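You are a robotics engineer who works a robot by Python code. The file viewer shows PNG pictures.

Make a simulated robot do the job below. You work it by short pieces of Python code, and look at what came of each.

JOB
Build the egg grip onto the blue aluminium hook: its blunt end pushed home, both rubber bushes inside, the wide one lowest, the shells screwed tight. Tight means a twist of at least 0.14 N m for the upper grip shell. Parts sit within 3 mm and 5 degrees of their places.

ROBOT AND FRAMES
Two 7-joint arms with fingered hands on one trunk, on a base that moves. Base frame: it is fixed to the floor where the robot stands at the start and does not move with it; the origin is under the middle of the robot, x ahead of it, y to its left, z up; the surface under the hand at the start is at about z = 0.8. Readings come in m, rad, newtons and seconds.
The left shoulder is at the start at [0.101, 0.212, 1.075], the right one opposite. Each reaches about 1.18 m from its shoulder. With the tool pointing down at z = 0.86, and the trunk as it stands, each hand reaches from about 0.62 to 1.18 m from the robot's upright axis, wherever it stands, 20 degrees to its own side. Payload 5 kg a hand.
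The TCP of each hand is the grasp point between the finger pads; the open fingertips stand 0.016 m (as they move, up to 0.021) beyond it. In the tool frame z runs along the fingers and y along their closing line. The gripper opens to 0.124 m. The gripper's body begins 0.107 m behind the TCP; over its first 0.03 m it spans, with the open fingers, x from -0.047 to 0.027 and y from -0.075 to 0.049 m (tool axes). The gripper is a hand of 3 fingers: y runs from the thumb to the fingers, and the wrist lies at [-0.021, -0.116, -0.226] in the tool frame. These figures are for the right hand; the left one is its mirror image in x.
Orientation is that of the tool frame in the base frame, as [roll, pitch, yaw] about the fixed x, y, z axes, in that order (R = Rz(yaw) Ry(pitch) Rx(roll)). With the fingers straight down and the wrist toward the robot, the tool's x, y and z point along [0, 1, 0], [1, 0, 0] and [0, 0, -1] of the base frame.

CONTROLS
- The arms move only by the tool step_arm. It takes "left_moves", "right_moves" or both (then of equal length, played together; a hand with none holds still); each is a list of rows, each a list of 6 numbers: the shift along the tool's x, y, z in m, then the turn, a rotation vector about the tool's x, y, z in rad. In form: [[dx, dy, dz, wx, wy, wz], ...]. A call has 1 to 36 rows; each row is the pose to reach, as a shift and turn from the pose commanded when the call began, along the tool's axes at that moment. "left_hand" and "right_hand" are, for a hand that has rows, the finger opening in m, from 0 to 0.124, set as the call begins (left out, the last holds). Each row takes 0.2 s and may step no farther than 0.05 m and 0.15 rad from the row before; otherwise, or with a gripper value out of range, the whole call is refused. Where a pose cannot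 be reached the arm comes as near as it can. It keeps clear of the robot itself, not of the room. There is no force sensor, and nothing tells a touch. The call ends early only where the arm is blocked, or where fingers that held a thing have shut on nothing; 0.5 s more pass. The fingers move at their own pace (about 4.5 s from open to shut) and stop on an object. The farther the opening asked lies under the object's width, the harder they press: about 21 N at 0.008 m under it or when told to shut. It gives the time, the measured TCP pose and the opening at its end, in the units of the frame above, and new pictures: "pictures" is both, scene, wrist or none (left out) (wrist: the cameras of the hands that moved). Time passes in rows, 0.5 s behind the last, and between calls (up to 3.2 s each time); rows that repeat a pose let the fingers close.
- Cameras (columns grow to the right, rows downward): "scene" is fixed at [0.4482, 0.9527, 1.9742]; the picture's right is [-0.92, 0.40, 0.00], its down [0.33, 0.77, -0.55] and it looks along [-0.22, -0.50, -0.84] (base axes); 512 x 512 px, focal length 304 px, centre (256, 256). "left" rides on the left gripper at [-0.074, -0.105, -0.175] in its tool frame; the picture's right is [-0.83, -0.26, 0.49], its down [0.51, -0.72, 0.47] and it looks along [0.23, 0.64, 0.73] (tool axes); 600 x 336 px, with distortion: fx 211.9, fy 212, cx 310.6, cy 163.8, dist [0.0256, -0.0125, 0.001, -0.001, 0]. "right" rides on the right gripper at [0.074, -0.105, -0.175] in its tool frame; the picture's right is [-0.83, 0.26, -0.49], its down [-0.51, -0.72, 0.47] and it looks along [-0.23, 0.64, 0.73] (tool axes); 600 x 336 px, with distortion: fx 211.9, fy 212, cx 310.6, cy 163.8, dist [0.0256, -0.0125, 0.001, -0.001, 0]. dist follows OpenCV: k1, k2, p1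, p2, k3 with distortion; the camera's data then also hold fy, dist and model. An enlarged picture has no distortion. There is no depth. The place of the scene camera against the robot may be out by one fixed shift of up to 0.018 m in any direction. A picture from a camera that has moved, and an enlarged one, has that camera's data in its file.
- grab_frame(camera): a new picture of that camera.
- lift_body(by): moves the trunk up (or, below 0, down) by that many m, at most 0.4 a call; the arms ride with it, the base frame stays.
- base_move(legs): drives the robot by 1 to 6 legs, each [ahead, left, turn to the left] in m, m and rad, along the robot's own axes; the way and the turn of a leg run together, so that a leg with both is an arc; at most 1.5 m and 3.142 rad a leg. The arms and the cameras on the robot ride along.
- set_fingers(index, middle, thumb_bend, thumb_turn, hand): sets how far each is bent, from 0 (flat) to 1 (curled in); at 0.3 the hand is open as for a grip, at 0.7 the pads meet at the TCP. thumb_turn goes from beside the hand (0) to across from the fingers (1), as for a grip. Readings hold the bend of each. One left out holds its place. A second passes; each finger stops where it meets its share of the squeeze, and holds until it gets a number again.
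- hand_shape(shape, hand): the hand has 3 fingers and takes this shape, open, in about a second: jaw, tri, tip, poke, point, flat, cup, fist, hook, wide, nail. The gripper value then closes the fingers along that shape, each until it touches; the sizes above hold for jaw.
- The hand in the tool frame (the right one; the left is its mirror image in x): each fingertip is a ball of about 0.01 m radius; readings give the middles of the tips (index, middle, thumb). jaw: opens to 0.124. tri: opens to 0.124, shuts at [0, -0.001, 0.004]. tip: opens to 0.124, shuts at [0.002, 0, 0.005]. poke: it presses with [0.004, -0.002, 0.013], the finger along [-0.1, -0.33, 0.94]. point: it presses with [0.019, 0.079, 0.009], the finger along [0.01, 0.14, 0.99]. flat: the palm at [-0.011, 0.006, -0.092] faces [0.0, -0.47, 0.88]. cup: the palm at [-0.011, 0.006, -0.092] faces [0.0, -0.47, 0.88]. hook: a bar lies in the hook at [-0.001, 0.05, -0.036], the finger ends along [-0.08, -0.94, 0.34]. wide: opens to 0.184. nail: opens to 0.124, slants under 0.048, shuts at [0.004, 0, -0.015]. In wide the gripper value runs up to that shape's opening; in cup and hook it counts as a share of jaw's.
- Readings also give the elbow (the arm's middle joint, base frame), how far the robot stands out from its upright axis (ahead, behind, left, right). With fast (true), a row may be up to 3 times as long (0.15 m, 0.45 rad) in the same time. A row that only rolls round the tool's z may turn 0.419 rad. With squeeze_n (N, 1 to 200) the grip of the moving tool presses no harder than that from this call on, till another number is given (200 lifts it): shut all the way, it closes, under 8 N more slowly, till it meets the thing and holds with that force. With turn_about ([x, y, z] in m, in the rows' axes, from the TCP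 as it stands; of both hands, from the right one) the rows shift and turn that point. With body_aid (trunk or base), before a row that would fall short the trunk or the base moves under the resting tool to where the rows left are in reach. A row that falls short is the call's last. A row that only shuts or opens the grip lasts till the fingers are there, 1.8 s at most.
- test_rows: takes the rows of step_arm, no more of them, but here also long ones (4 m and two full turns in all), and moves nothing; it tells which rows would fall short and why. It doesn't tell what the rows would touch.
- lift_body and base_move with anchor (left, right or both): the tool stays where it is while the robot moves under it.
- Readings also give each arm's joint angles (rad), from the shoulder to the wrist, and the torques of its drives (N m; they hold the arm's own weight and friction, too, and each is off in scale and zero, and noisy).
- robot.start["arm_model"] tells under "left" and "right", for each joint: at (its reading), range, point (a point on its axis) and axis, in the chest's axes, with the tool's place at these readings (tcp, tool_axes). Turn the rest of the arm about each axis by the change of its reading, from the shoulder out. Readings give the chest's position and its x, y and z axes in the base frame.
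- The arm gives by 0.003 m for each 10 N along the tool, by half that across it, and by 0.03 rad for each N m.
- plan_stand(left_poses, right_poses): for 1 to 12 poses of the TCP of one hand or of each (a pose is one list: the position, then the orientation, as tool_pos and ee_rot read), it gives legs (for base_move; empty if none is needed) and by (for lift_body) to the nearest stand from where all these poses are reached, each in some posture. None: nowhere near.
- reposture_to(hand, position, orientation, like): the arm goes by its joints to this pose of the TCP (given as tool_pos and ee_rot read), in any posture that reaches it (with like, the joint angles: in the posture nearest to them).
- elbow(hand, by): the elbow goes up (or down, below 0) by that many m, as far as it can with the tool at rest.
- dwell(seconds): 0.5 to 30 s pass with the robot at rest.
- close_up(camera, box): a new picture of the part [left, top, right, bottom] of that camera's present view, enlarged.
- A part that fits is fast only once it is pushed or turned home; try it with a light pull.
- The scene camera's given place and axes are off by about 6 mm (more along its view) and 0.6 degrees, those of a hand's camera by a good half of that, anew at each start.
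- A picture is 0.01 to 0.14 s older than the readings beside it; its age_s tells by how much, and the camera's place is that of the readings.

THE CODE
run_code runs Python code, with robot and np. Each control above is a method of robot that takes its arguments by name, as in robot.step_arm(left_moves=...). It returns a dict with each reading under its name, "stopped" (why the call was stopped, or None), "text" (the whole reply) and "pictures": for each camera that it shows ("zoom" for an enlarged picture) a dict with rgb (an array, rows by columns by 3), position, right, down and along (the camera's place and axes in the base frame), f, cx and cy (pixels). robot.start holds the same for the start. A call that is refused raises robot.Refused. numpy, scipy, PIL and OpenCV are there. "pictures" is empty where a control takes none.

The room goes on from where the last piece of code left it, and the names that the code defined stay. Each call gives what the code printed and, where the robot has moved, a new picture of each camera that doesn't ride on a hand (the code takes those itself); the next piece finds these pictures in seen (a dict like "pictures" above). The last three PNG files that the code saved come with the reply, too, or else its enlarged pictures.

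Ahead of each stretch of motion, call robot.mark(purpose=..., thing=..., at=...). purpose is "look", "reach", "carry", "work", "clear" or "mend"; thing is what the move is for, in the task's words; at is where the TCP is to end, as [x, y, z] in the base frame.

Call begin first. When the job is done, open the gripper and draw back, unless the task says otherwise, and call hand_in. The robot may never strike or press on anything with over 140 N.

Request:
begin()

```text
The code runs in /workdir/runs/start0.
clock: 0.0
left_tool_pos: [0.4457, 0.5668, 1.0986]
left_ee_rot: [3.14, 0.0, 1.571]
left_finger_gap: 0.1237
left_shape: jaw
left_bend: [0.3, 0.3, 0.3, 0.97]
left_fingertips: [[-0.0084, 0.0711, 0.0036], [0.0159, 0.0708, 0.0053], [0.0008, -0.0721, 0.0017]]
left_joint angles: [0.372, 1.269, 1.201, 2.138, 1.555, -1.888, 0.3]
left_joint torques: [6.39, 34.22, 10.98, 0.17, -0.28, 1.35, 0.31]
left_elbow: [0.0854, 0.6785, 0.9648]
right_tool_pos: [0.6916, -0.0501, 1.0602]
right_ee_rot: [-3.141, 0.0, 1.572]
right_finger_gap: 0.1236
right_shape: jaw
right_bend: [0.3, 0.3, 0.3, 0.97]
right_fingertips: [[0.0096, 0.0704, 0.004], [-0.0162, 0.0717, 0.0051], [-0.0009, -0.0717, 0.0013]]
right_joint angles: [2.059, 0.538, -0.888, 2.056, 1.025, -2.011, 1.155]
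right_joint torques: [40.51, 3.04, 17.51, 2.78, -1.33, 0.62, 0.88]
right_elbow: [0.5262, -0.4316, 1.0321]
trunk travel left (down, up): [-0.263, 0.3]
robot x, y, heading: [-0.0041, -0.0001, 0.002]
stands out: [0.787, 0.299, 0.755, 0.524]
chest position: [0.0851, -0.0007, 1.0867]
chest axes: [[0.8015, 0.0, -0.598], [0.0, 1.0, 0.0], [0.598, 0.0, 0.8015]]
at 0 s; pictures: scene
```

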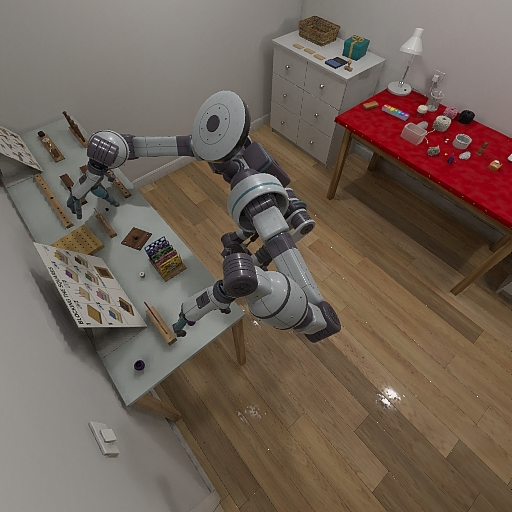

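```python
from PIL import Image
import os
print(robot.start.keys())
print(robot.start['arm_model'])
def save(p,name,scale=1):
    im=Image.fromarray(np.asarray(p['rgb']).astype(np.uint8))
    if scale!=1: im=im.resize((int(im.width*scale),int(im.height*scale)),Image.LANCZOS)
    im.save(name)
r=robot.close_up(camera='scene',box=[0,100,200,300]); save(r['pictures']['zoom'],'a.png'); print({k:v for k,v in r['pictures']['zoom'].items() if k!='rgb'}, r['pictures']['zoom']['rgb'].shape)
r=robot.grab_frame(camera='right'); save(r['pictures']['right'],'b.png',2);print({k:v for k,v in r['pictures']['right'].items() if k!='rgb'})
r=robot.grab_frame(camera='left'); save(r['pictures']['left'],'c.png',2)
```

```text
dict_keys(['stopped', 'text', 'clock', 'left_tool_pos', 'left_ee_rot', 'left_finger_gap', 'left_shape', 'left_bend', 'left_fingertips', 'left_joint angles', 'left_joint torques', 'left_elbow', 'right_tool_pos', 'right_ee_rot', 'right_finger_gap', 'right_shape', 'right_bend', 'right_fingertips', 'right_joint angles', 'right_joint torques', 'right_elbow', 'trunk travel left (down, up)', 'robot x, y, heading', 'stands out', 'chest position', 'chest axes', 'pictures', 'arm_model'])
{'left': {'at': [0.37106, 1.26955, 1.20009, 2.13838, 1.55474, -1.88827, 0.29932], 'range': [[-1.15192, 2.96706], [-0.40143, 2.56563], [-2.56563, 2.56563], [0.03491, 2.51327], [-2.86234, 2.86234], [-2.00713, 2.00713], [-3.00197, 3.00197]], 'point': [[0.02, 0.1279, 0.0], [0.02, 0.2117, 0.0], [0.0354, 0.3488, -0.0397], [0.072, 0.6785, -0.0978], [0.0692, 0.6732, 0.0479], [0.0555, 0.5891, 0.3358], [0.1083, 0.589, 0.3204]], 'axis': [[0.0, -1.0, 0.0], [0.9319, 0.0, 0.3627], [-0.1076, -0.955, 0.2765], [0.9941, -0.1075, 0.0156], [0.0453, 0.2802, -0.9589], [-0.0827, -0.9555, -0.2831], [-0.9599, 0.0, 0.2802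]], 'slides': [False, False, False, False, False, False, False], 'tcp': [0.2832, 0.5677, 0.2243], 'tool_axes': [[0.0001, 1.0, 0.0], [0.8015, 0.0, 0.598], [0.598, 0.0, -0.8015]]}, 'right': {'at': [2.06019, 0.53791, -0.88767, 2.05635, 1.02451, -2.0101, 1.15593], 'range': [[-1.15192, 2.96706], [-0.40143, 2.56563], [-2.56563, 2.56563], [0.03491, 2.51327], [-2.86234, 2.86234], [-2.00713, 2.00713], [-3.00197, 3.00197]], 'point': [[0.02, -0.128, 0.0], [0.02, -0.2117, 0.0], [0.1288, -0.2853, 0.0579], [0.3845, -0.4329, 0.2198], [0.3663, -0.321, 0.3115], [0.2744, -0.0723, 0.4525], [0.3272, -0.0723, 0.4371]], 'axis': [[0.0, -1.0, 0.0], [0.4701, 0.0, -0.8826], [0.7579, -0.5124, 0.4037], [-0.6501, -0.542, 0.5326], [-0.3059, 0.8282, 0.4696], [0.2566, -0.4032, 0.8784], [0.9599, 0.0, -0.2804]], 'slides': [False, False, False, False, False, False, False], 'tcp': [0.5021, -0.051, 0.3409], 'tool_axes': [[0.0, 1.0, 0.0001], [0.8016, -0.0001, 0.5979], [0.5979, 0.0001, -0.8016]]}}
{'position': array([0.4482, 0.9527, 1.9742]), 'right': array([-0.9176,  0.3975,  0.    ]), 'down': array([ 0.3325,  0.7676, -0.5479]), 'along': array([-0.2178, -0.5028, -0.8365]), 'f': 779.5, 'cx': 655.4, 'cy': 399.4, 'age_s': 0.077} (512, 512, 3)
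{'position': array([0.5877, 0.0216, 1.2352]), 'right': array([ 0.262 , -0.83  ,  0.4925]), 'down': array([-0.7208, -0.5076, -0.4719]), 'along': array([ 0.6417, -0.2314, -0.7313]), 'f': 211.9, 'cx': 310.6, 'cy': 163.8, 'fy': 212.0, 'dist': array([ 0.0256, -0.0125,  0.001 , -0.001 ,  0.    ]), 'model': 'radial', 'age_s': 0.045}
at 0 s; pictures: a.png, b.png, c.png
```

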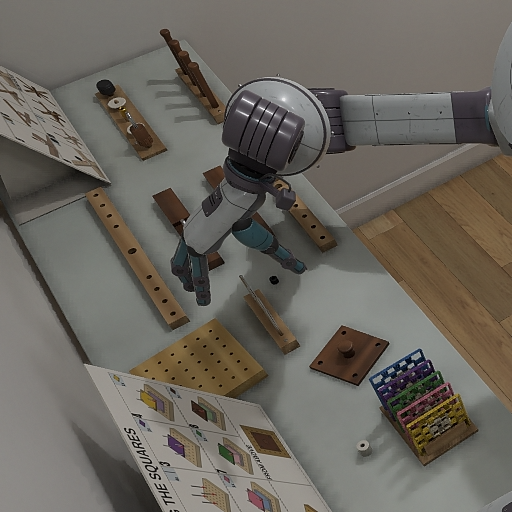

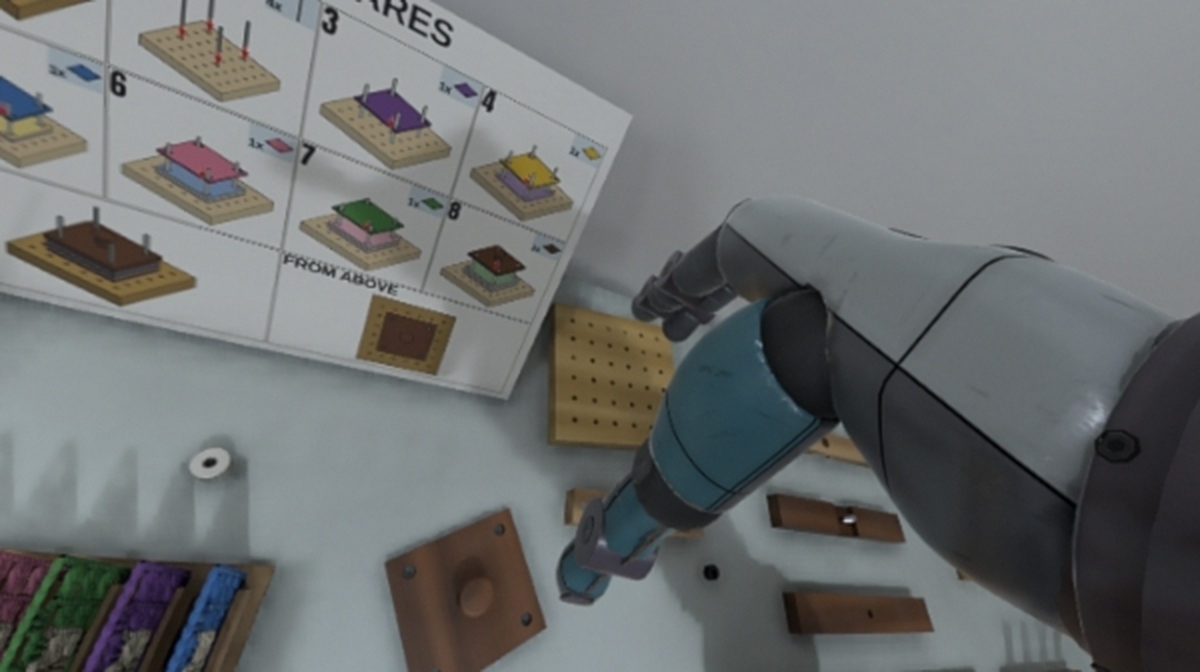

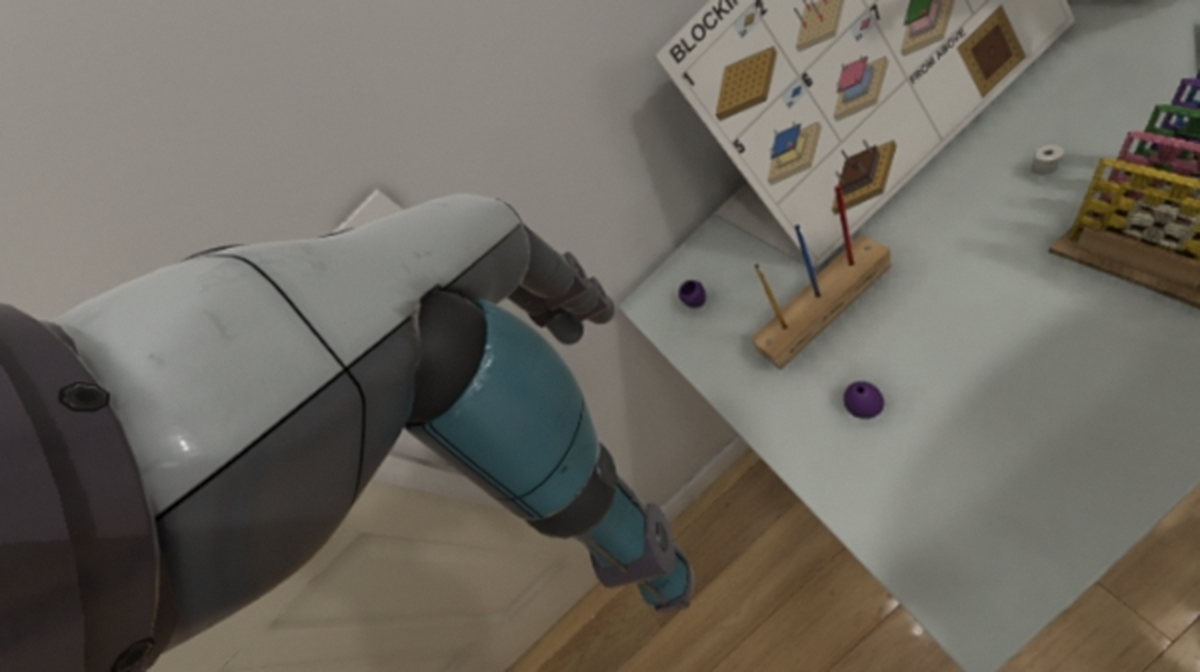

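```python
def zoom(cam,box,name=None,scale=1):
    r=robot.close_up(camera=cam,box=[int(b) for b in box]); p=r['pictures']['zoom']
    if name: save(p,name,scale)
    return p
z1=zoom('scene',[110,285,200,375],'a.png',2)
z2=zoom('left',[330,80,460,220],'b.png',2)
z3=zoom('scene',[20,225,160,365],'c.png',2)
print(z2['rgb'].shape)
```

```text
(332, 600, 3)
at 0 s; pictures: a.png, b.png, c.png
```

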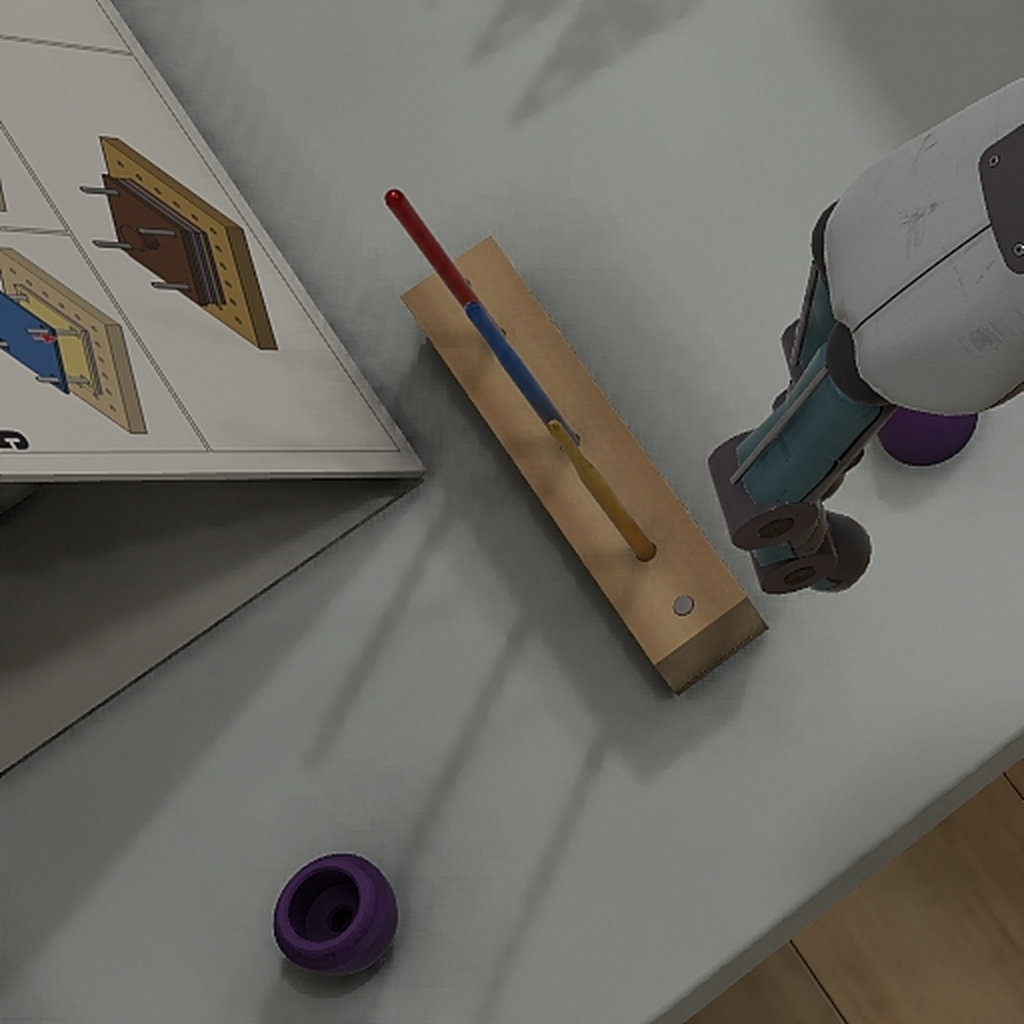

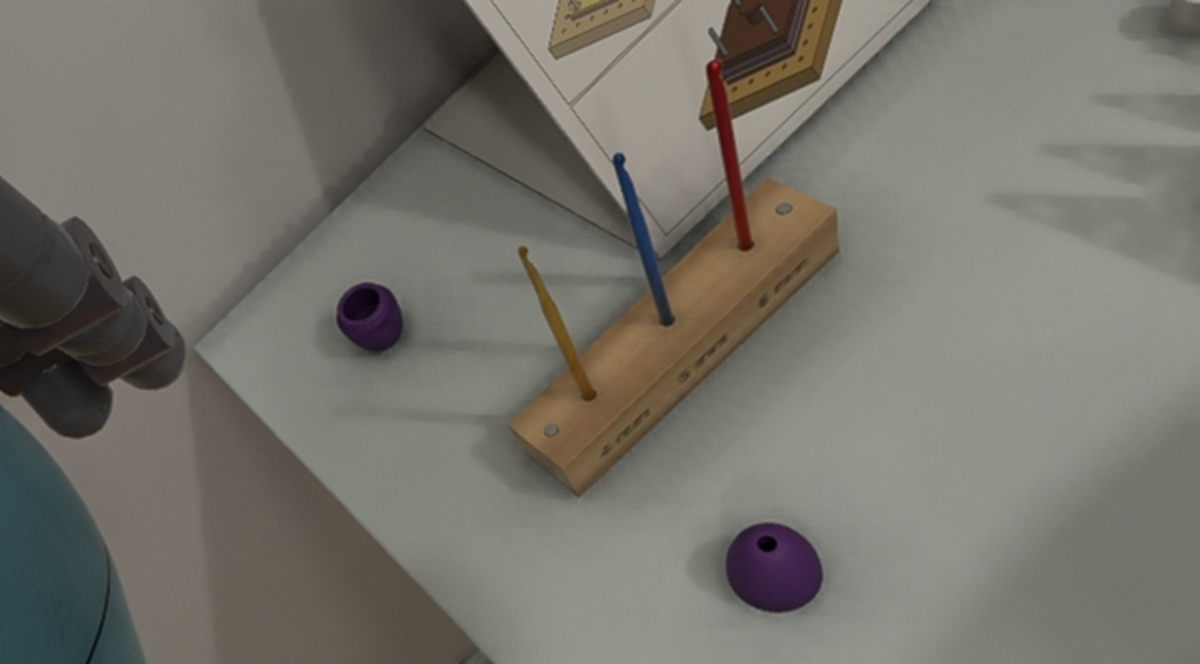

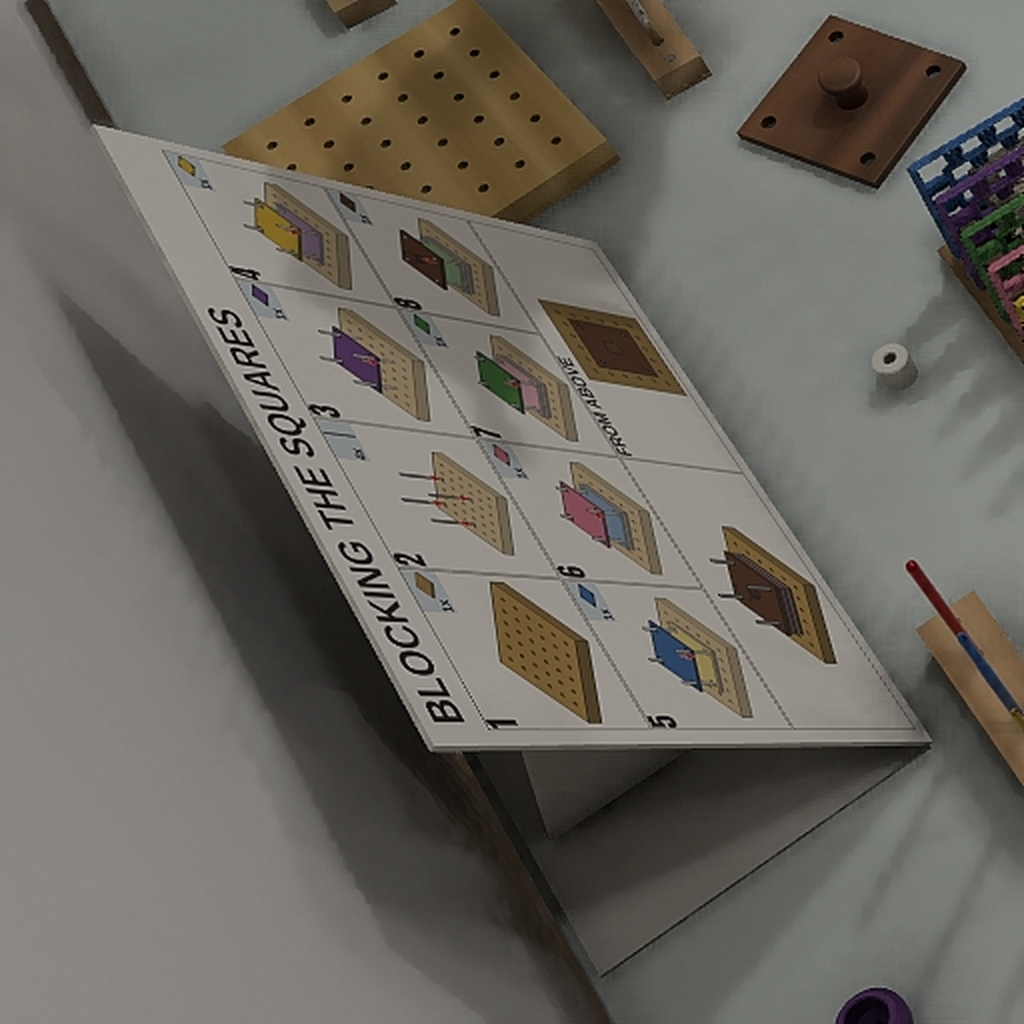

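```python
def mosaic(ps,name,scale=1):
    ims=[Image.fromarray(np.asarray(p['rgb']).astype(np.uint8)) for p in ps]
    w=max(i.width for i in ims);h=max(i.height for i in ims)
    n=len(ims);c=2 if n>1 else 1;rr=(n+c-1)//c
    M=Image.new('RGB',(w*c,h*rr))
    for k,i in enumerate(ims): M.paste(i,((k%c)*w,(k//c)*h))
    if scale!=1: M=M.resize((int(M.width*scale),int(M.height*scale)),Image.LANCZOS)
    M.save(name)
def zc(cam,u,v,h): return zoom(cam,[u-h,v-h,u+h,v+h])
sL=zc('scene',140,365,12); sW=zc('scene',142,275,12); sB=zc('scene',107,209,12); sH=zc('scene',158,322,25)
mosaic([sL,sW,sB,sH],'a.png')
lL=zoom('left',[328,137,364,157]); lU=zoom('left',[410,188,454,212]); lW=zoom('left',[506,69,542,89]); lH=zoom('left',[360,105,450,155])
mosaic([lL,lU,lW,lH],'b.png')
rW=zoom('right',[83,219,127,243]); rB=zoom('right',[338,276,374,296]); s5=zoom('scene',[0,110,90,200]); s6=zoom('scene',[60,160,150,250])
mosaic([rW,rB,s5,s6],'c.png')
```

```text
at 0 s; pictures: a.png, b.png, c.png
```

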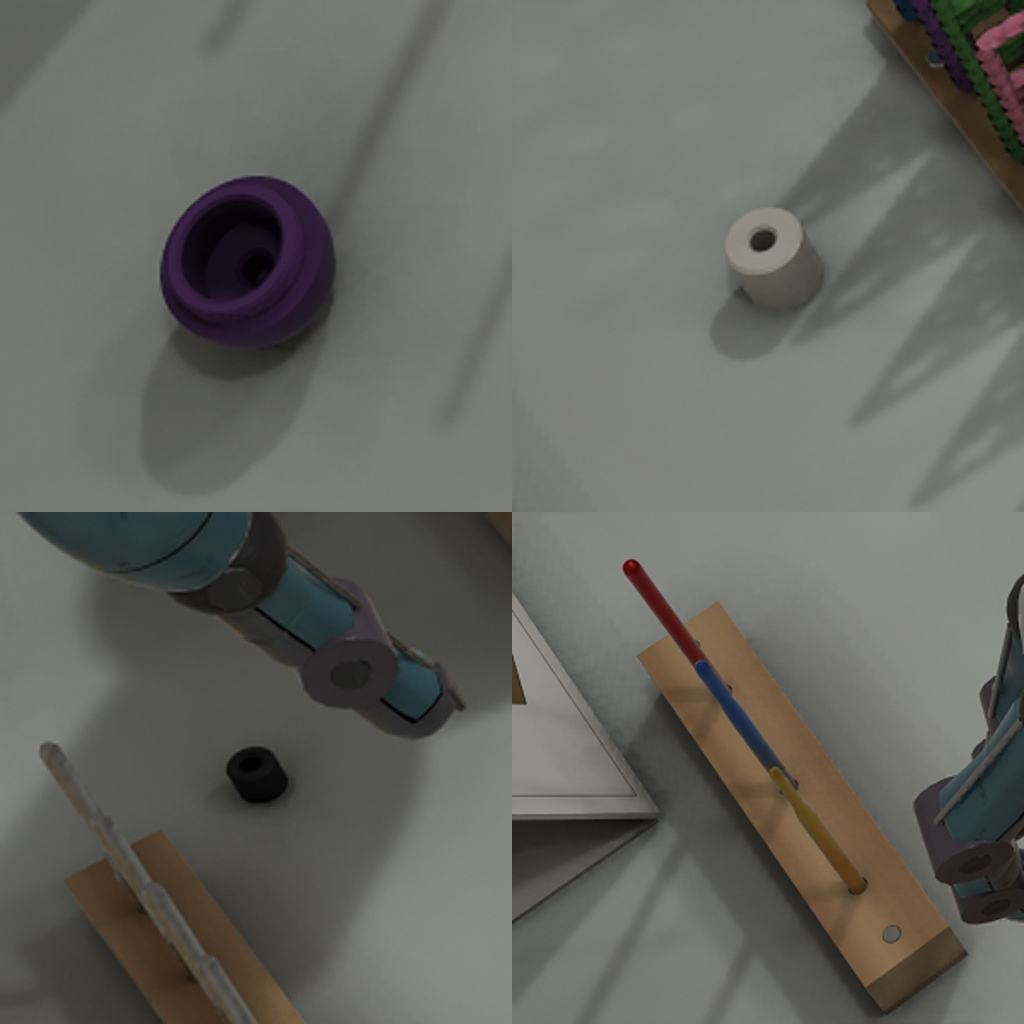

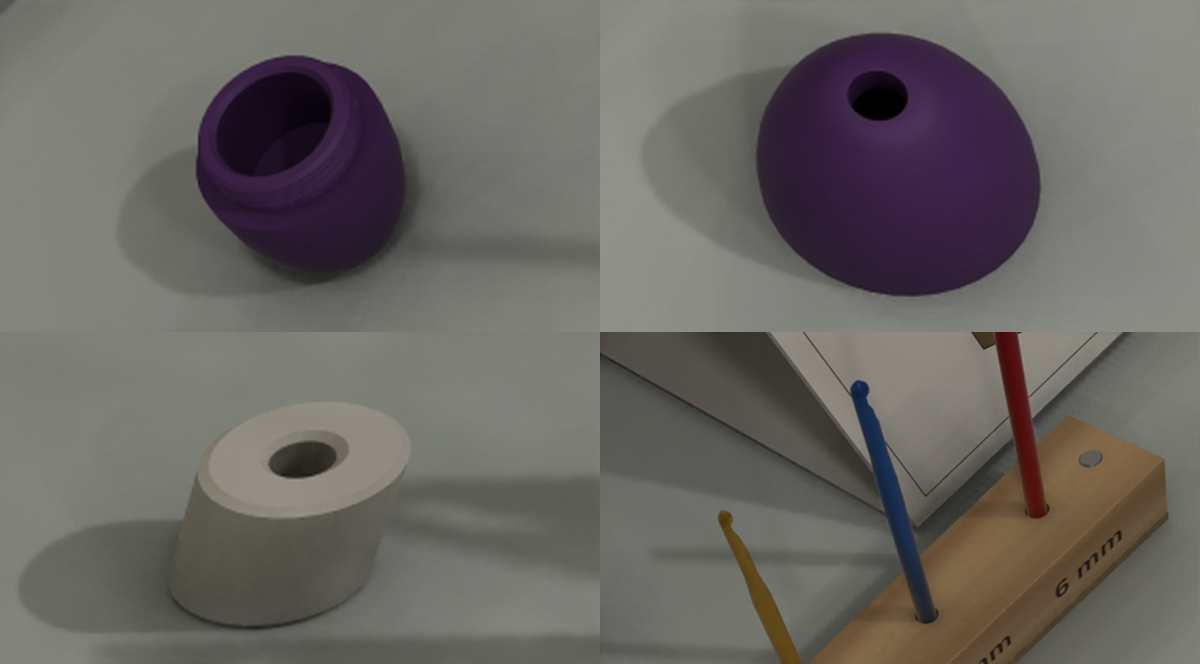

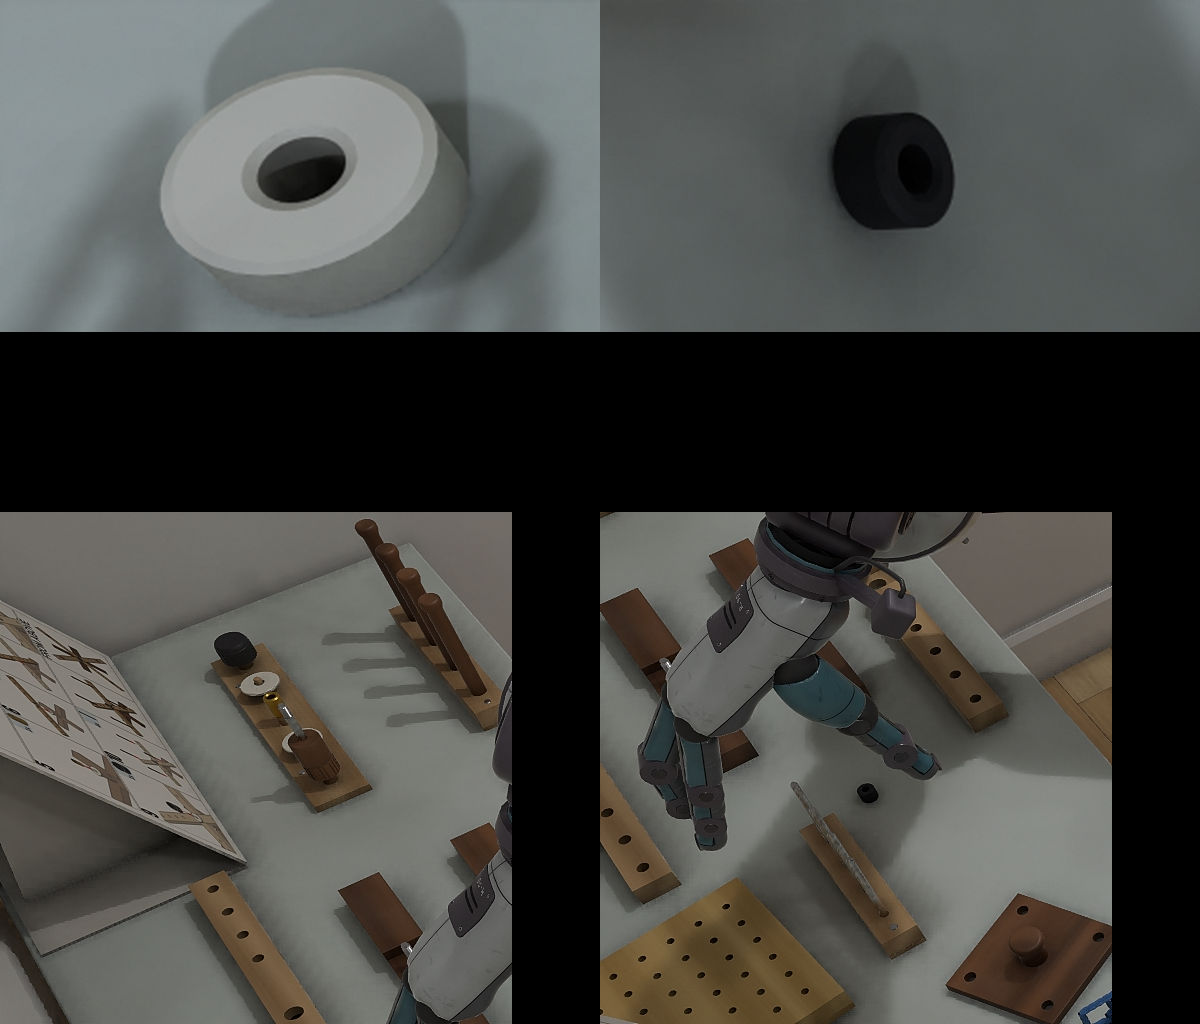

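```python
from scipy.spatial.transform import Rotation as Rot
np.set_printoptions(precision=4,suppress=True,linewidth=160)
def ray(p,u,v):
    d=np.array(p['along'])+np.array(p['right'])*(u-p['cx'])/p['f']+np.array(p['down'])*(v-p['cy'])/p.get('fy',p['f'])
    return np.array(p['position']),d/np.linalg.norm(d)
def proj(p,X):
    X=np.asarray(X)-np.array(p['position']); z=X@np.array(p['along'])
    return np.stack([p['cx']+p['f']*(X@np.array(p['right']))/z,p['cy']+p.get('fy',p['f'])*(X@np.array(p['down']))/z],-1)
def onz(p,u,v,z):
    o,d=ray(p,u,v); return o+d*(z-o[2])/d[2]
def tri(*obs):
    A=np.zeros((3,3));b=np.zeros(3);rs=[ray(*o) for o in obs]
    for o,d in rs:
        P=np.eye(3)-np.outer(d,d);A+=P;b+=P@o
    X=np.linalg.solve(A,b)
    return X,[float(np.linalg.norm(np.cross(X-o,d))) for o,d in rs]
for n,p in dict(sL=sL,lL=lL,lU=lU,lW=lW,rW=rW,rB=rB).items(): print(n,{k:v for k,v in p.items() if k!='rgb'})
print('white top',tri((sW,763-512,239),(lW,306,455-332),(rW,299,167)))
print('white top',tri((lW,306,455-332),(rW,299,167)))
print('white top',tri((sW,763-512,239),(rW,299,167)))
print('white top',tri((sW,763-512,239),(lW,306,455-332)))
print('black top',tri((sB,252,763-512),(rB,917-600,169)))
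print('lower top',tri((sL,233,247),(lL,273,124)))
print('hook hole',tri((sH,788-512,785-512),(lH,927-600,617-332)))
print('hook top',tri((sH,702-512,666-512),(lH,860-600,387-332)))
print('upper top',onz(lU,878-600,95,0.835))
```

```text
sL {'position': array([0.4482, 0.9527, 1.9742]), 'right': array([-0.9176,  0.3975,  0.    ]), 'down': array([ 0.3325,  0.7676, -0.5479]), 'along': array([-0.2178, -0.5028, -0.8365]), 'f': 4871.6, 'cx': 2112.0, 'cy': -1488.0, 'age_s': 0.077}
lL {'position': array([0.3439, 0.4949, 1.2731]), 'right': array([-0.2621, -0.83  , -0.4923]), 'down': array([-0.7214,  0.5074, -0.4713]), 'along': array([ 0.641 ,  0.2315, -0.7318]), 'f': 3156.9, 'cx': -227.3, 'cy': 416.1, 'age_s': 0.043}
lU {'position': array([0.3439, 0.4949, 1.2731]), 'right': array([-0.2621, -0.83  , -0.4923]), 'down': array([-0.7214,  0.5074, -0.4713]), 'along': array([ 0.641 ,  0.2315, -0.7318]), 'f': 2926.4, 'cx': -1365.8, 'cy': -330.0, 'age_s': 0.043}
lW {'position': array([0.3439, 0.4949, 1.2731]), 'right': array([-0.2621, -0.83  , -0.4923]), 'down': array([-0.7214,  0.5074, -0.4713]), 'along': array([ 0.641 ,  0.2315, -0.7318]), 'f': 3156.9, 'cx': -2853.3, 'cy': 1420.8, 'age_s': 0.043}
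rW {'position': array([0.5877, 0.0216, 1.2352]), 'right': array([ 0.262 , -0.83  ,  0.4925]), 'down': array([-0.7208, -0.5076, -0.4719]), 'along': array([ 0.6417, -0.2314, -0.7313]), 'f': 2943.9, 'cx': 3110.6, 'cy': -750.2, 'age_s': 0.045}
rB {'position': array([0.5877, 0.0216, 1.2352]), 'right': array([ 0.262 , -0.83  ,  0.4925]), 'down': array([-0.7208, -0.5076, -0.4719]), 'along': array([ 0.6417, -0.2314, -0.7313]), 'f': 3156.9, 'cx': -372.2, 'cy': -1636.7, 'age_s': 0.045}
white top (array([0.64  , 0.1448, 0.8219]), [0.0034873399354114734, 0.0031089341182939617, 0.001205357494202742])
white top (array([0.638 , 0.1439, 0.8251]), [0.0005342842656204448, 0.0005342842656201893])
white top (array([0.6409, 0.1461, 0.8192]), [0.0017372631336093076, 0.0017372631336092033])
white top (array([0.6432, 0.1398, 0.8153]), [0.0028838063593031996, 0.0028838063593031316])
black top (array([ 0.7275, -0.3185,  0.804 ]), [0.001553268365325739, 0.0015532683653254802])
lower top (array([0.7318, 0.5263, 0.8263]), [0.0006294394300002148, 0.0006294394300001709])
hook hole (array([0.6233, 0.4025, 0.8227]), [0.0003375211907726521, 0.0003375211907725551])
hook top (array([0.6226, 0.4039, 0.9451]), [0.0020461575979536886, 0.0020461575979536946])
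upper top [0.5022 0.4294 0.835 ]
at 0 s; pictures: none, as the robot has not moved
```

```python
a=zoom('right',[300,110,400,180]); b=zoom('right',[250,240,370,310]); c=zoom('left',[230,115,330,180]); d=zoom('left',[260,240,380,310])
mosaic([a,b,c,d],'a.png')
s7=zoom('scene',[60,150,135,225],'b.png',2)
s8=zoom('scene',[90,230,270,410],'c.png',2)
```

```text
at 0 s; pictures: a.png, b.png, c.png
```

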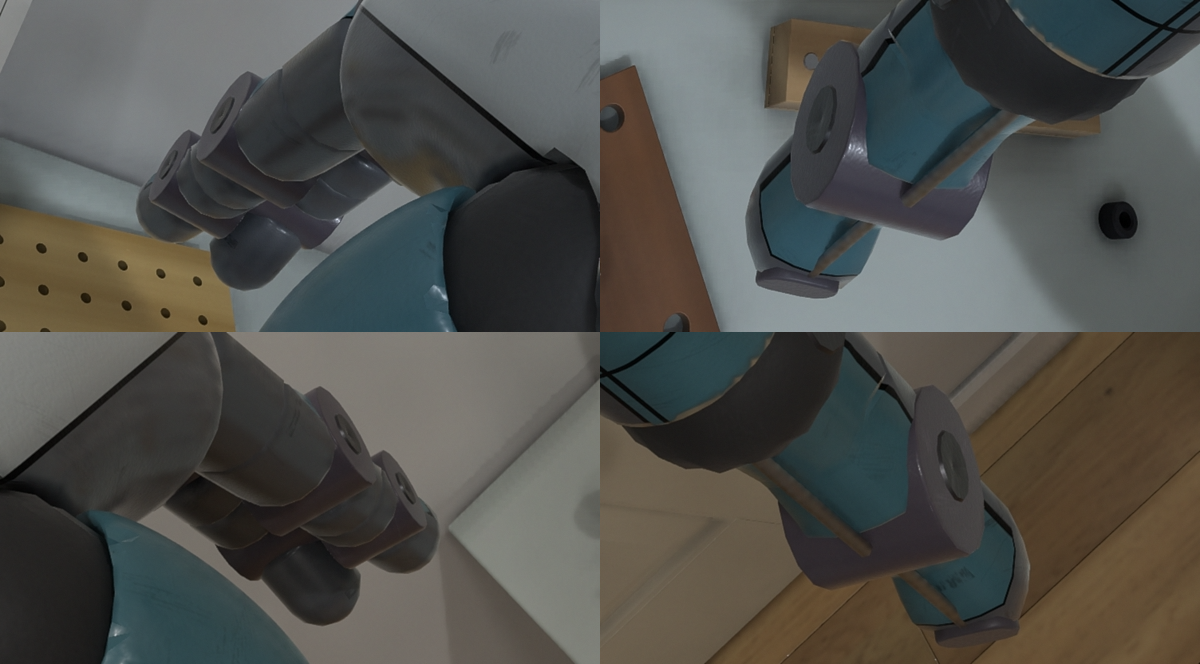

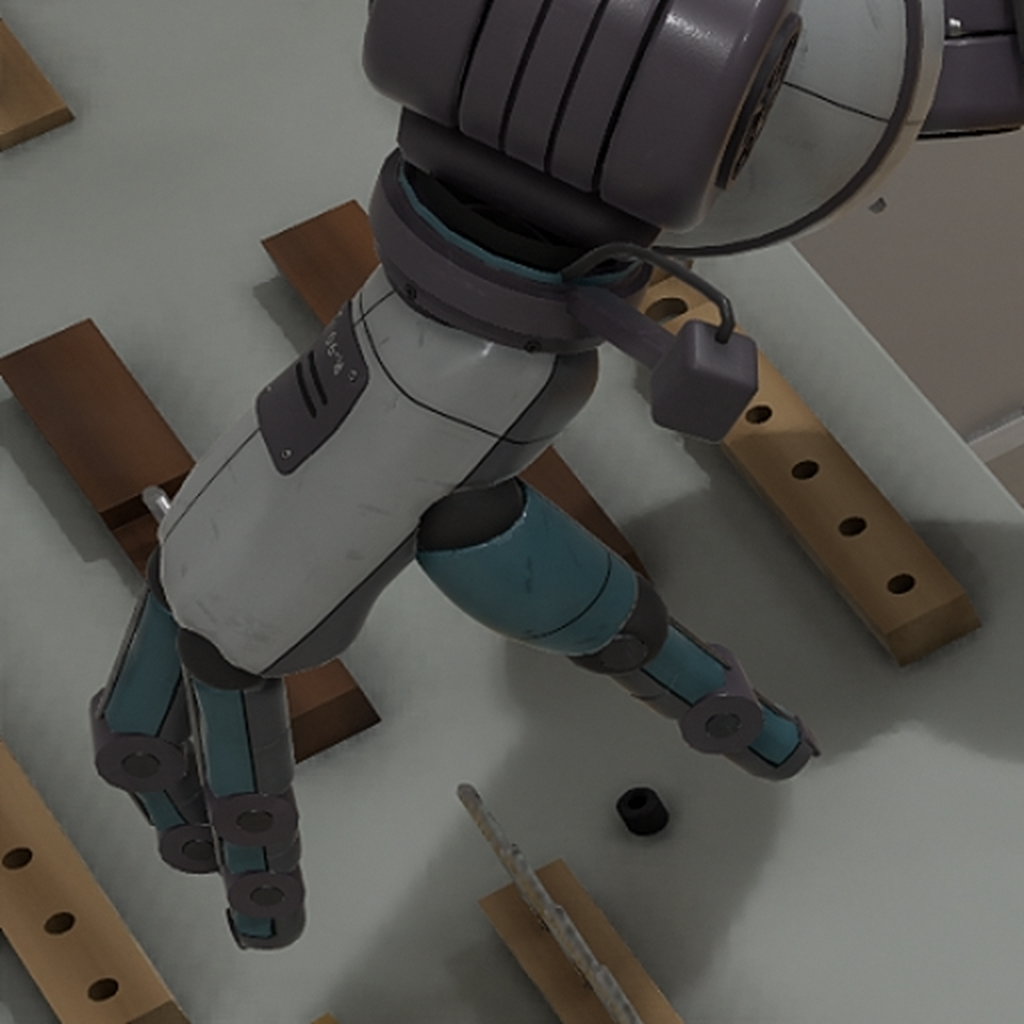

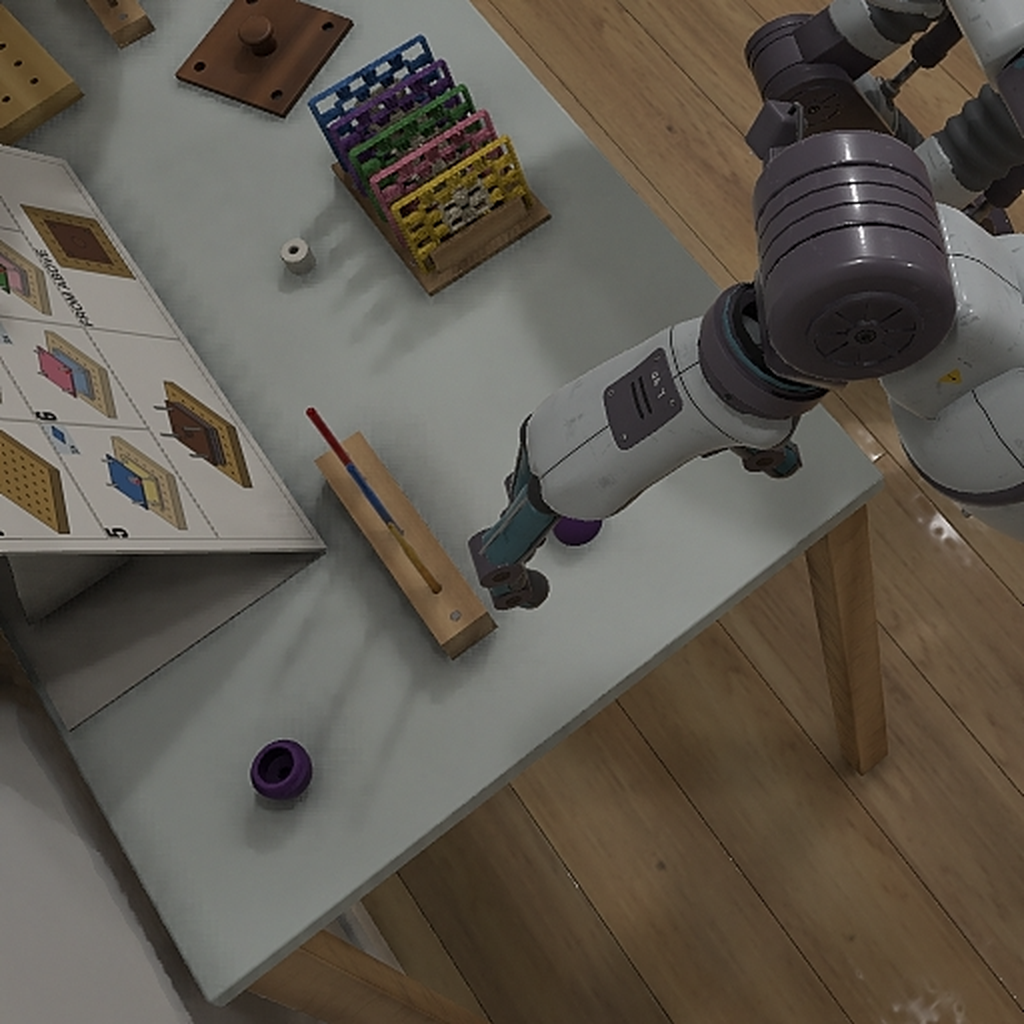

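```python
import cv2
for n,(u,v) in dict(cornerNL=(880,478),cornerFL=(215,1003),edgeN=(472,2),sheetBL=(325,549),sheetBack=(70,729),sheetBR=(63,158),rackA=(432,294),rackB=(551,217),rackC=(333,168),hr1=(452,658),hr2=(496,627),U=(577,530)).items():
    print(n,onz(s8,u/2,v/2,0.797))
print('sheet top L',tri((z3,430/2,748/2),(robot.grab_frame(camera='left')['pictures']['left'],657/2,55/2)))
# top-down rectified map
def topmap(ps,x0,x1,y0,y1,z,res=0.001):
    xs=np.arange(x1,x0,-res);ys=np.arange(y1,y0,-res)
    X,Y=np.meshgrid(xs,ys,indexing='ij');P=np.stack([X,Y,np.full_like(X,z)],-1)
    out=np.zeros(X.shape+(3,),np.uint8)
    for p in ps:
        uv=proj(p,P).astype(np.float32); im=np.asarray(p['rgb']).astype(np.uint8)
        m=(uv[...,0]>=0)&(uv[...,0]<im.shape[1]-1)&(uv[...,1]>=0)&(uv[...,1]<im.shape[0]-1)
        o=cv2.remap(im,uv[...,0],uv[...,1],cv2.INTER_LINEAR); out[m]=o[m]
    for x in np.arange(np.ceil(x0*10)/10,x1,0.1):
        r_=int((x1-x)/res); cv2.line(out,(0,r_),(out.shape[1],r_),(255,255,0),1); cv2.putText(out,'%.1f'%x,(2,r_-2),0,0.4,(255,0,0))
    for y in np.arange(np.ceil(y0*10)/10,y1,0.1):
        c_=int((y1-y)/res); cv2.line(out,(c_,0),(c_,out.shape[0]),(255,255,0),1); cv2.putText(out,'%.1f'%y,(c_+2,12),0,0.4,(255,0,0))
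    return out
s9=zoom('scene',[30,140,190,300])
Image.fromarray(topmap([s9,s8],0.2,1.0,-0.65,0.7,0.797)).save('a.png')
```

```text
cornerNL [0.2976 0.4881 0.797 ]
cornerFL [0.802  0.6429 0.797 ]
edgeN [ 0.4548 -0.0541  0.797 ]
sheetBL [0.6771 0.3817 0.797 ]
sheetBack [0.86   0.4381 0.797 ]
sheetBR [ 0.8001 -0.0296  0.797 ]
rackA [0.5571 0.2116 0.797 ]
rackB [0.4535 0.1812 0.797 ]
rackC [0.6017 0.0668 0.797 ]
hr1 [0.6145 0.4928 0.797 ]
hr2 [0.5813 0.4839 0.797 ]
U [0.5099 0.4389 0.797 ]
sheet top L (array([0.8213, 0.4252, 1.0636]), [0.003595320817020088, 0.0035953208170202014])
at 0 s; pictures: a.png
```

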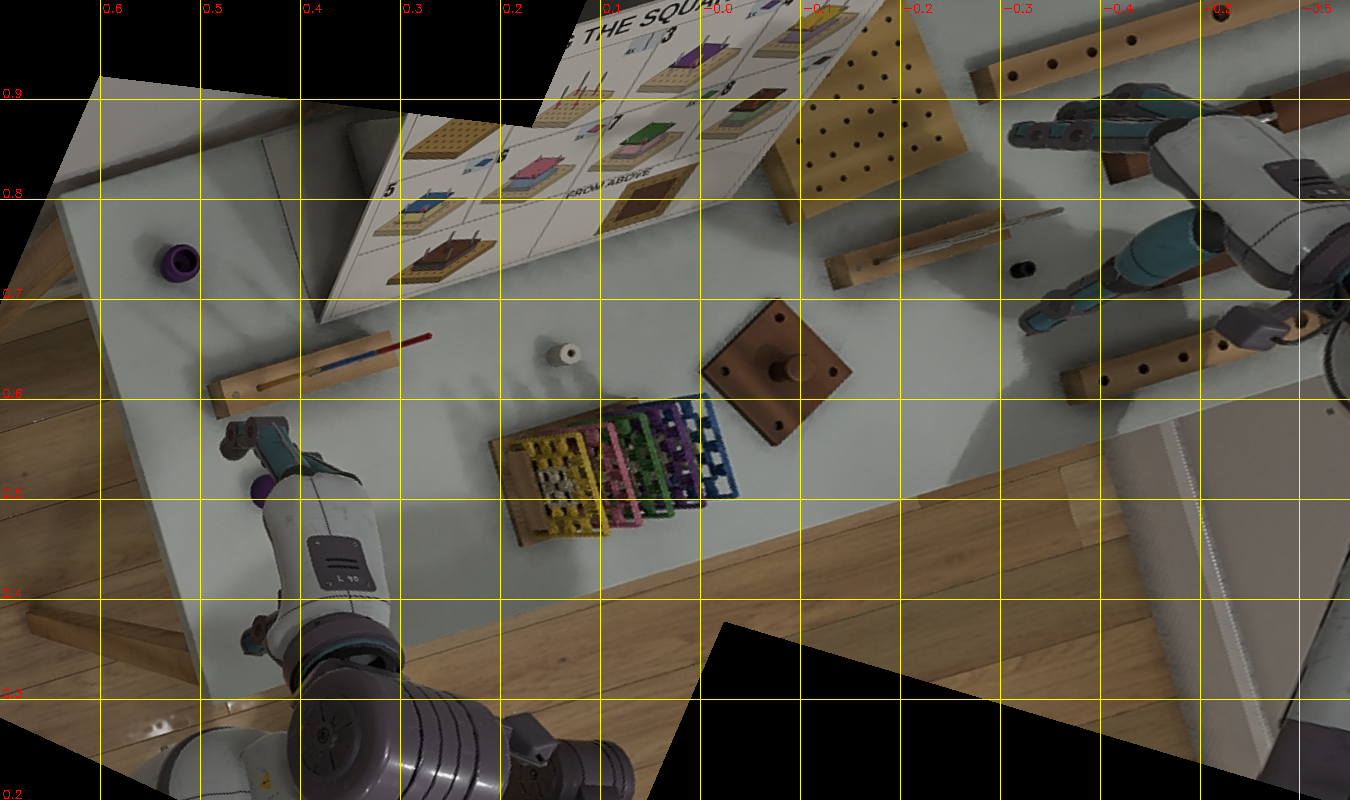

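```python
def enh(p,box=None,scale=3,gamma=0.55):
    im=np.asarray(p['rgb']).astype(np.float32)/255
    if box is None: box=[0,0,im.shape[1],im.shape[0]]
    box=[int(max(0,box[0])),int(max(0,box[1])),int(min(im.shape[1],box[2])),int(min(im.shape[0],box[3]))]
    im=im[box[1]:box[3],box[0]:box[2]]**gamma
    im=cv2.resize(im,None,fx=scale,fy=scale,interpolation=cv2.INTER_CUBIC)
    q=dict(p);q['rgb']=(np.clip(im,0,1)*255).astype(np.uint8)
    q['f']=p['f']*scale;q['cx']=(p['cx']-box[0])*scale;q['cy']=(p['cy']-box[1])*scale
    if 'fy' in p:q['fy']=p['fy']*scale
    return q
eL=enh(lL,[170,30,430,290],2.5);eLs=enh(sL,[120,130,380,390],2.5)
mosaic([eL,eLs],'a.png')
eU=enh(lU,[130,10,460,320],2);eB=enh(rB,[200,80,390,260],3.4,0.4)
mosaic([eU,eB],'b.png')
lH2=zoom('left',[382,106,422,128]);lH3=zoom('left',[388,130,428,152])
mosaic([enh(lH2,[150,0,450,332],2,0.7),enh(lH3,[150,0,450,332],2,0.7)],'c.png')
```

```text
at 0 s; pictures: a.png, b.png, c.png
```

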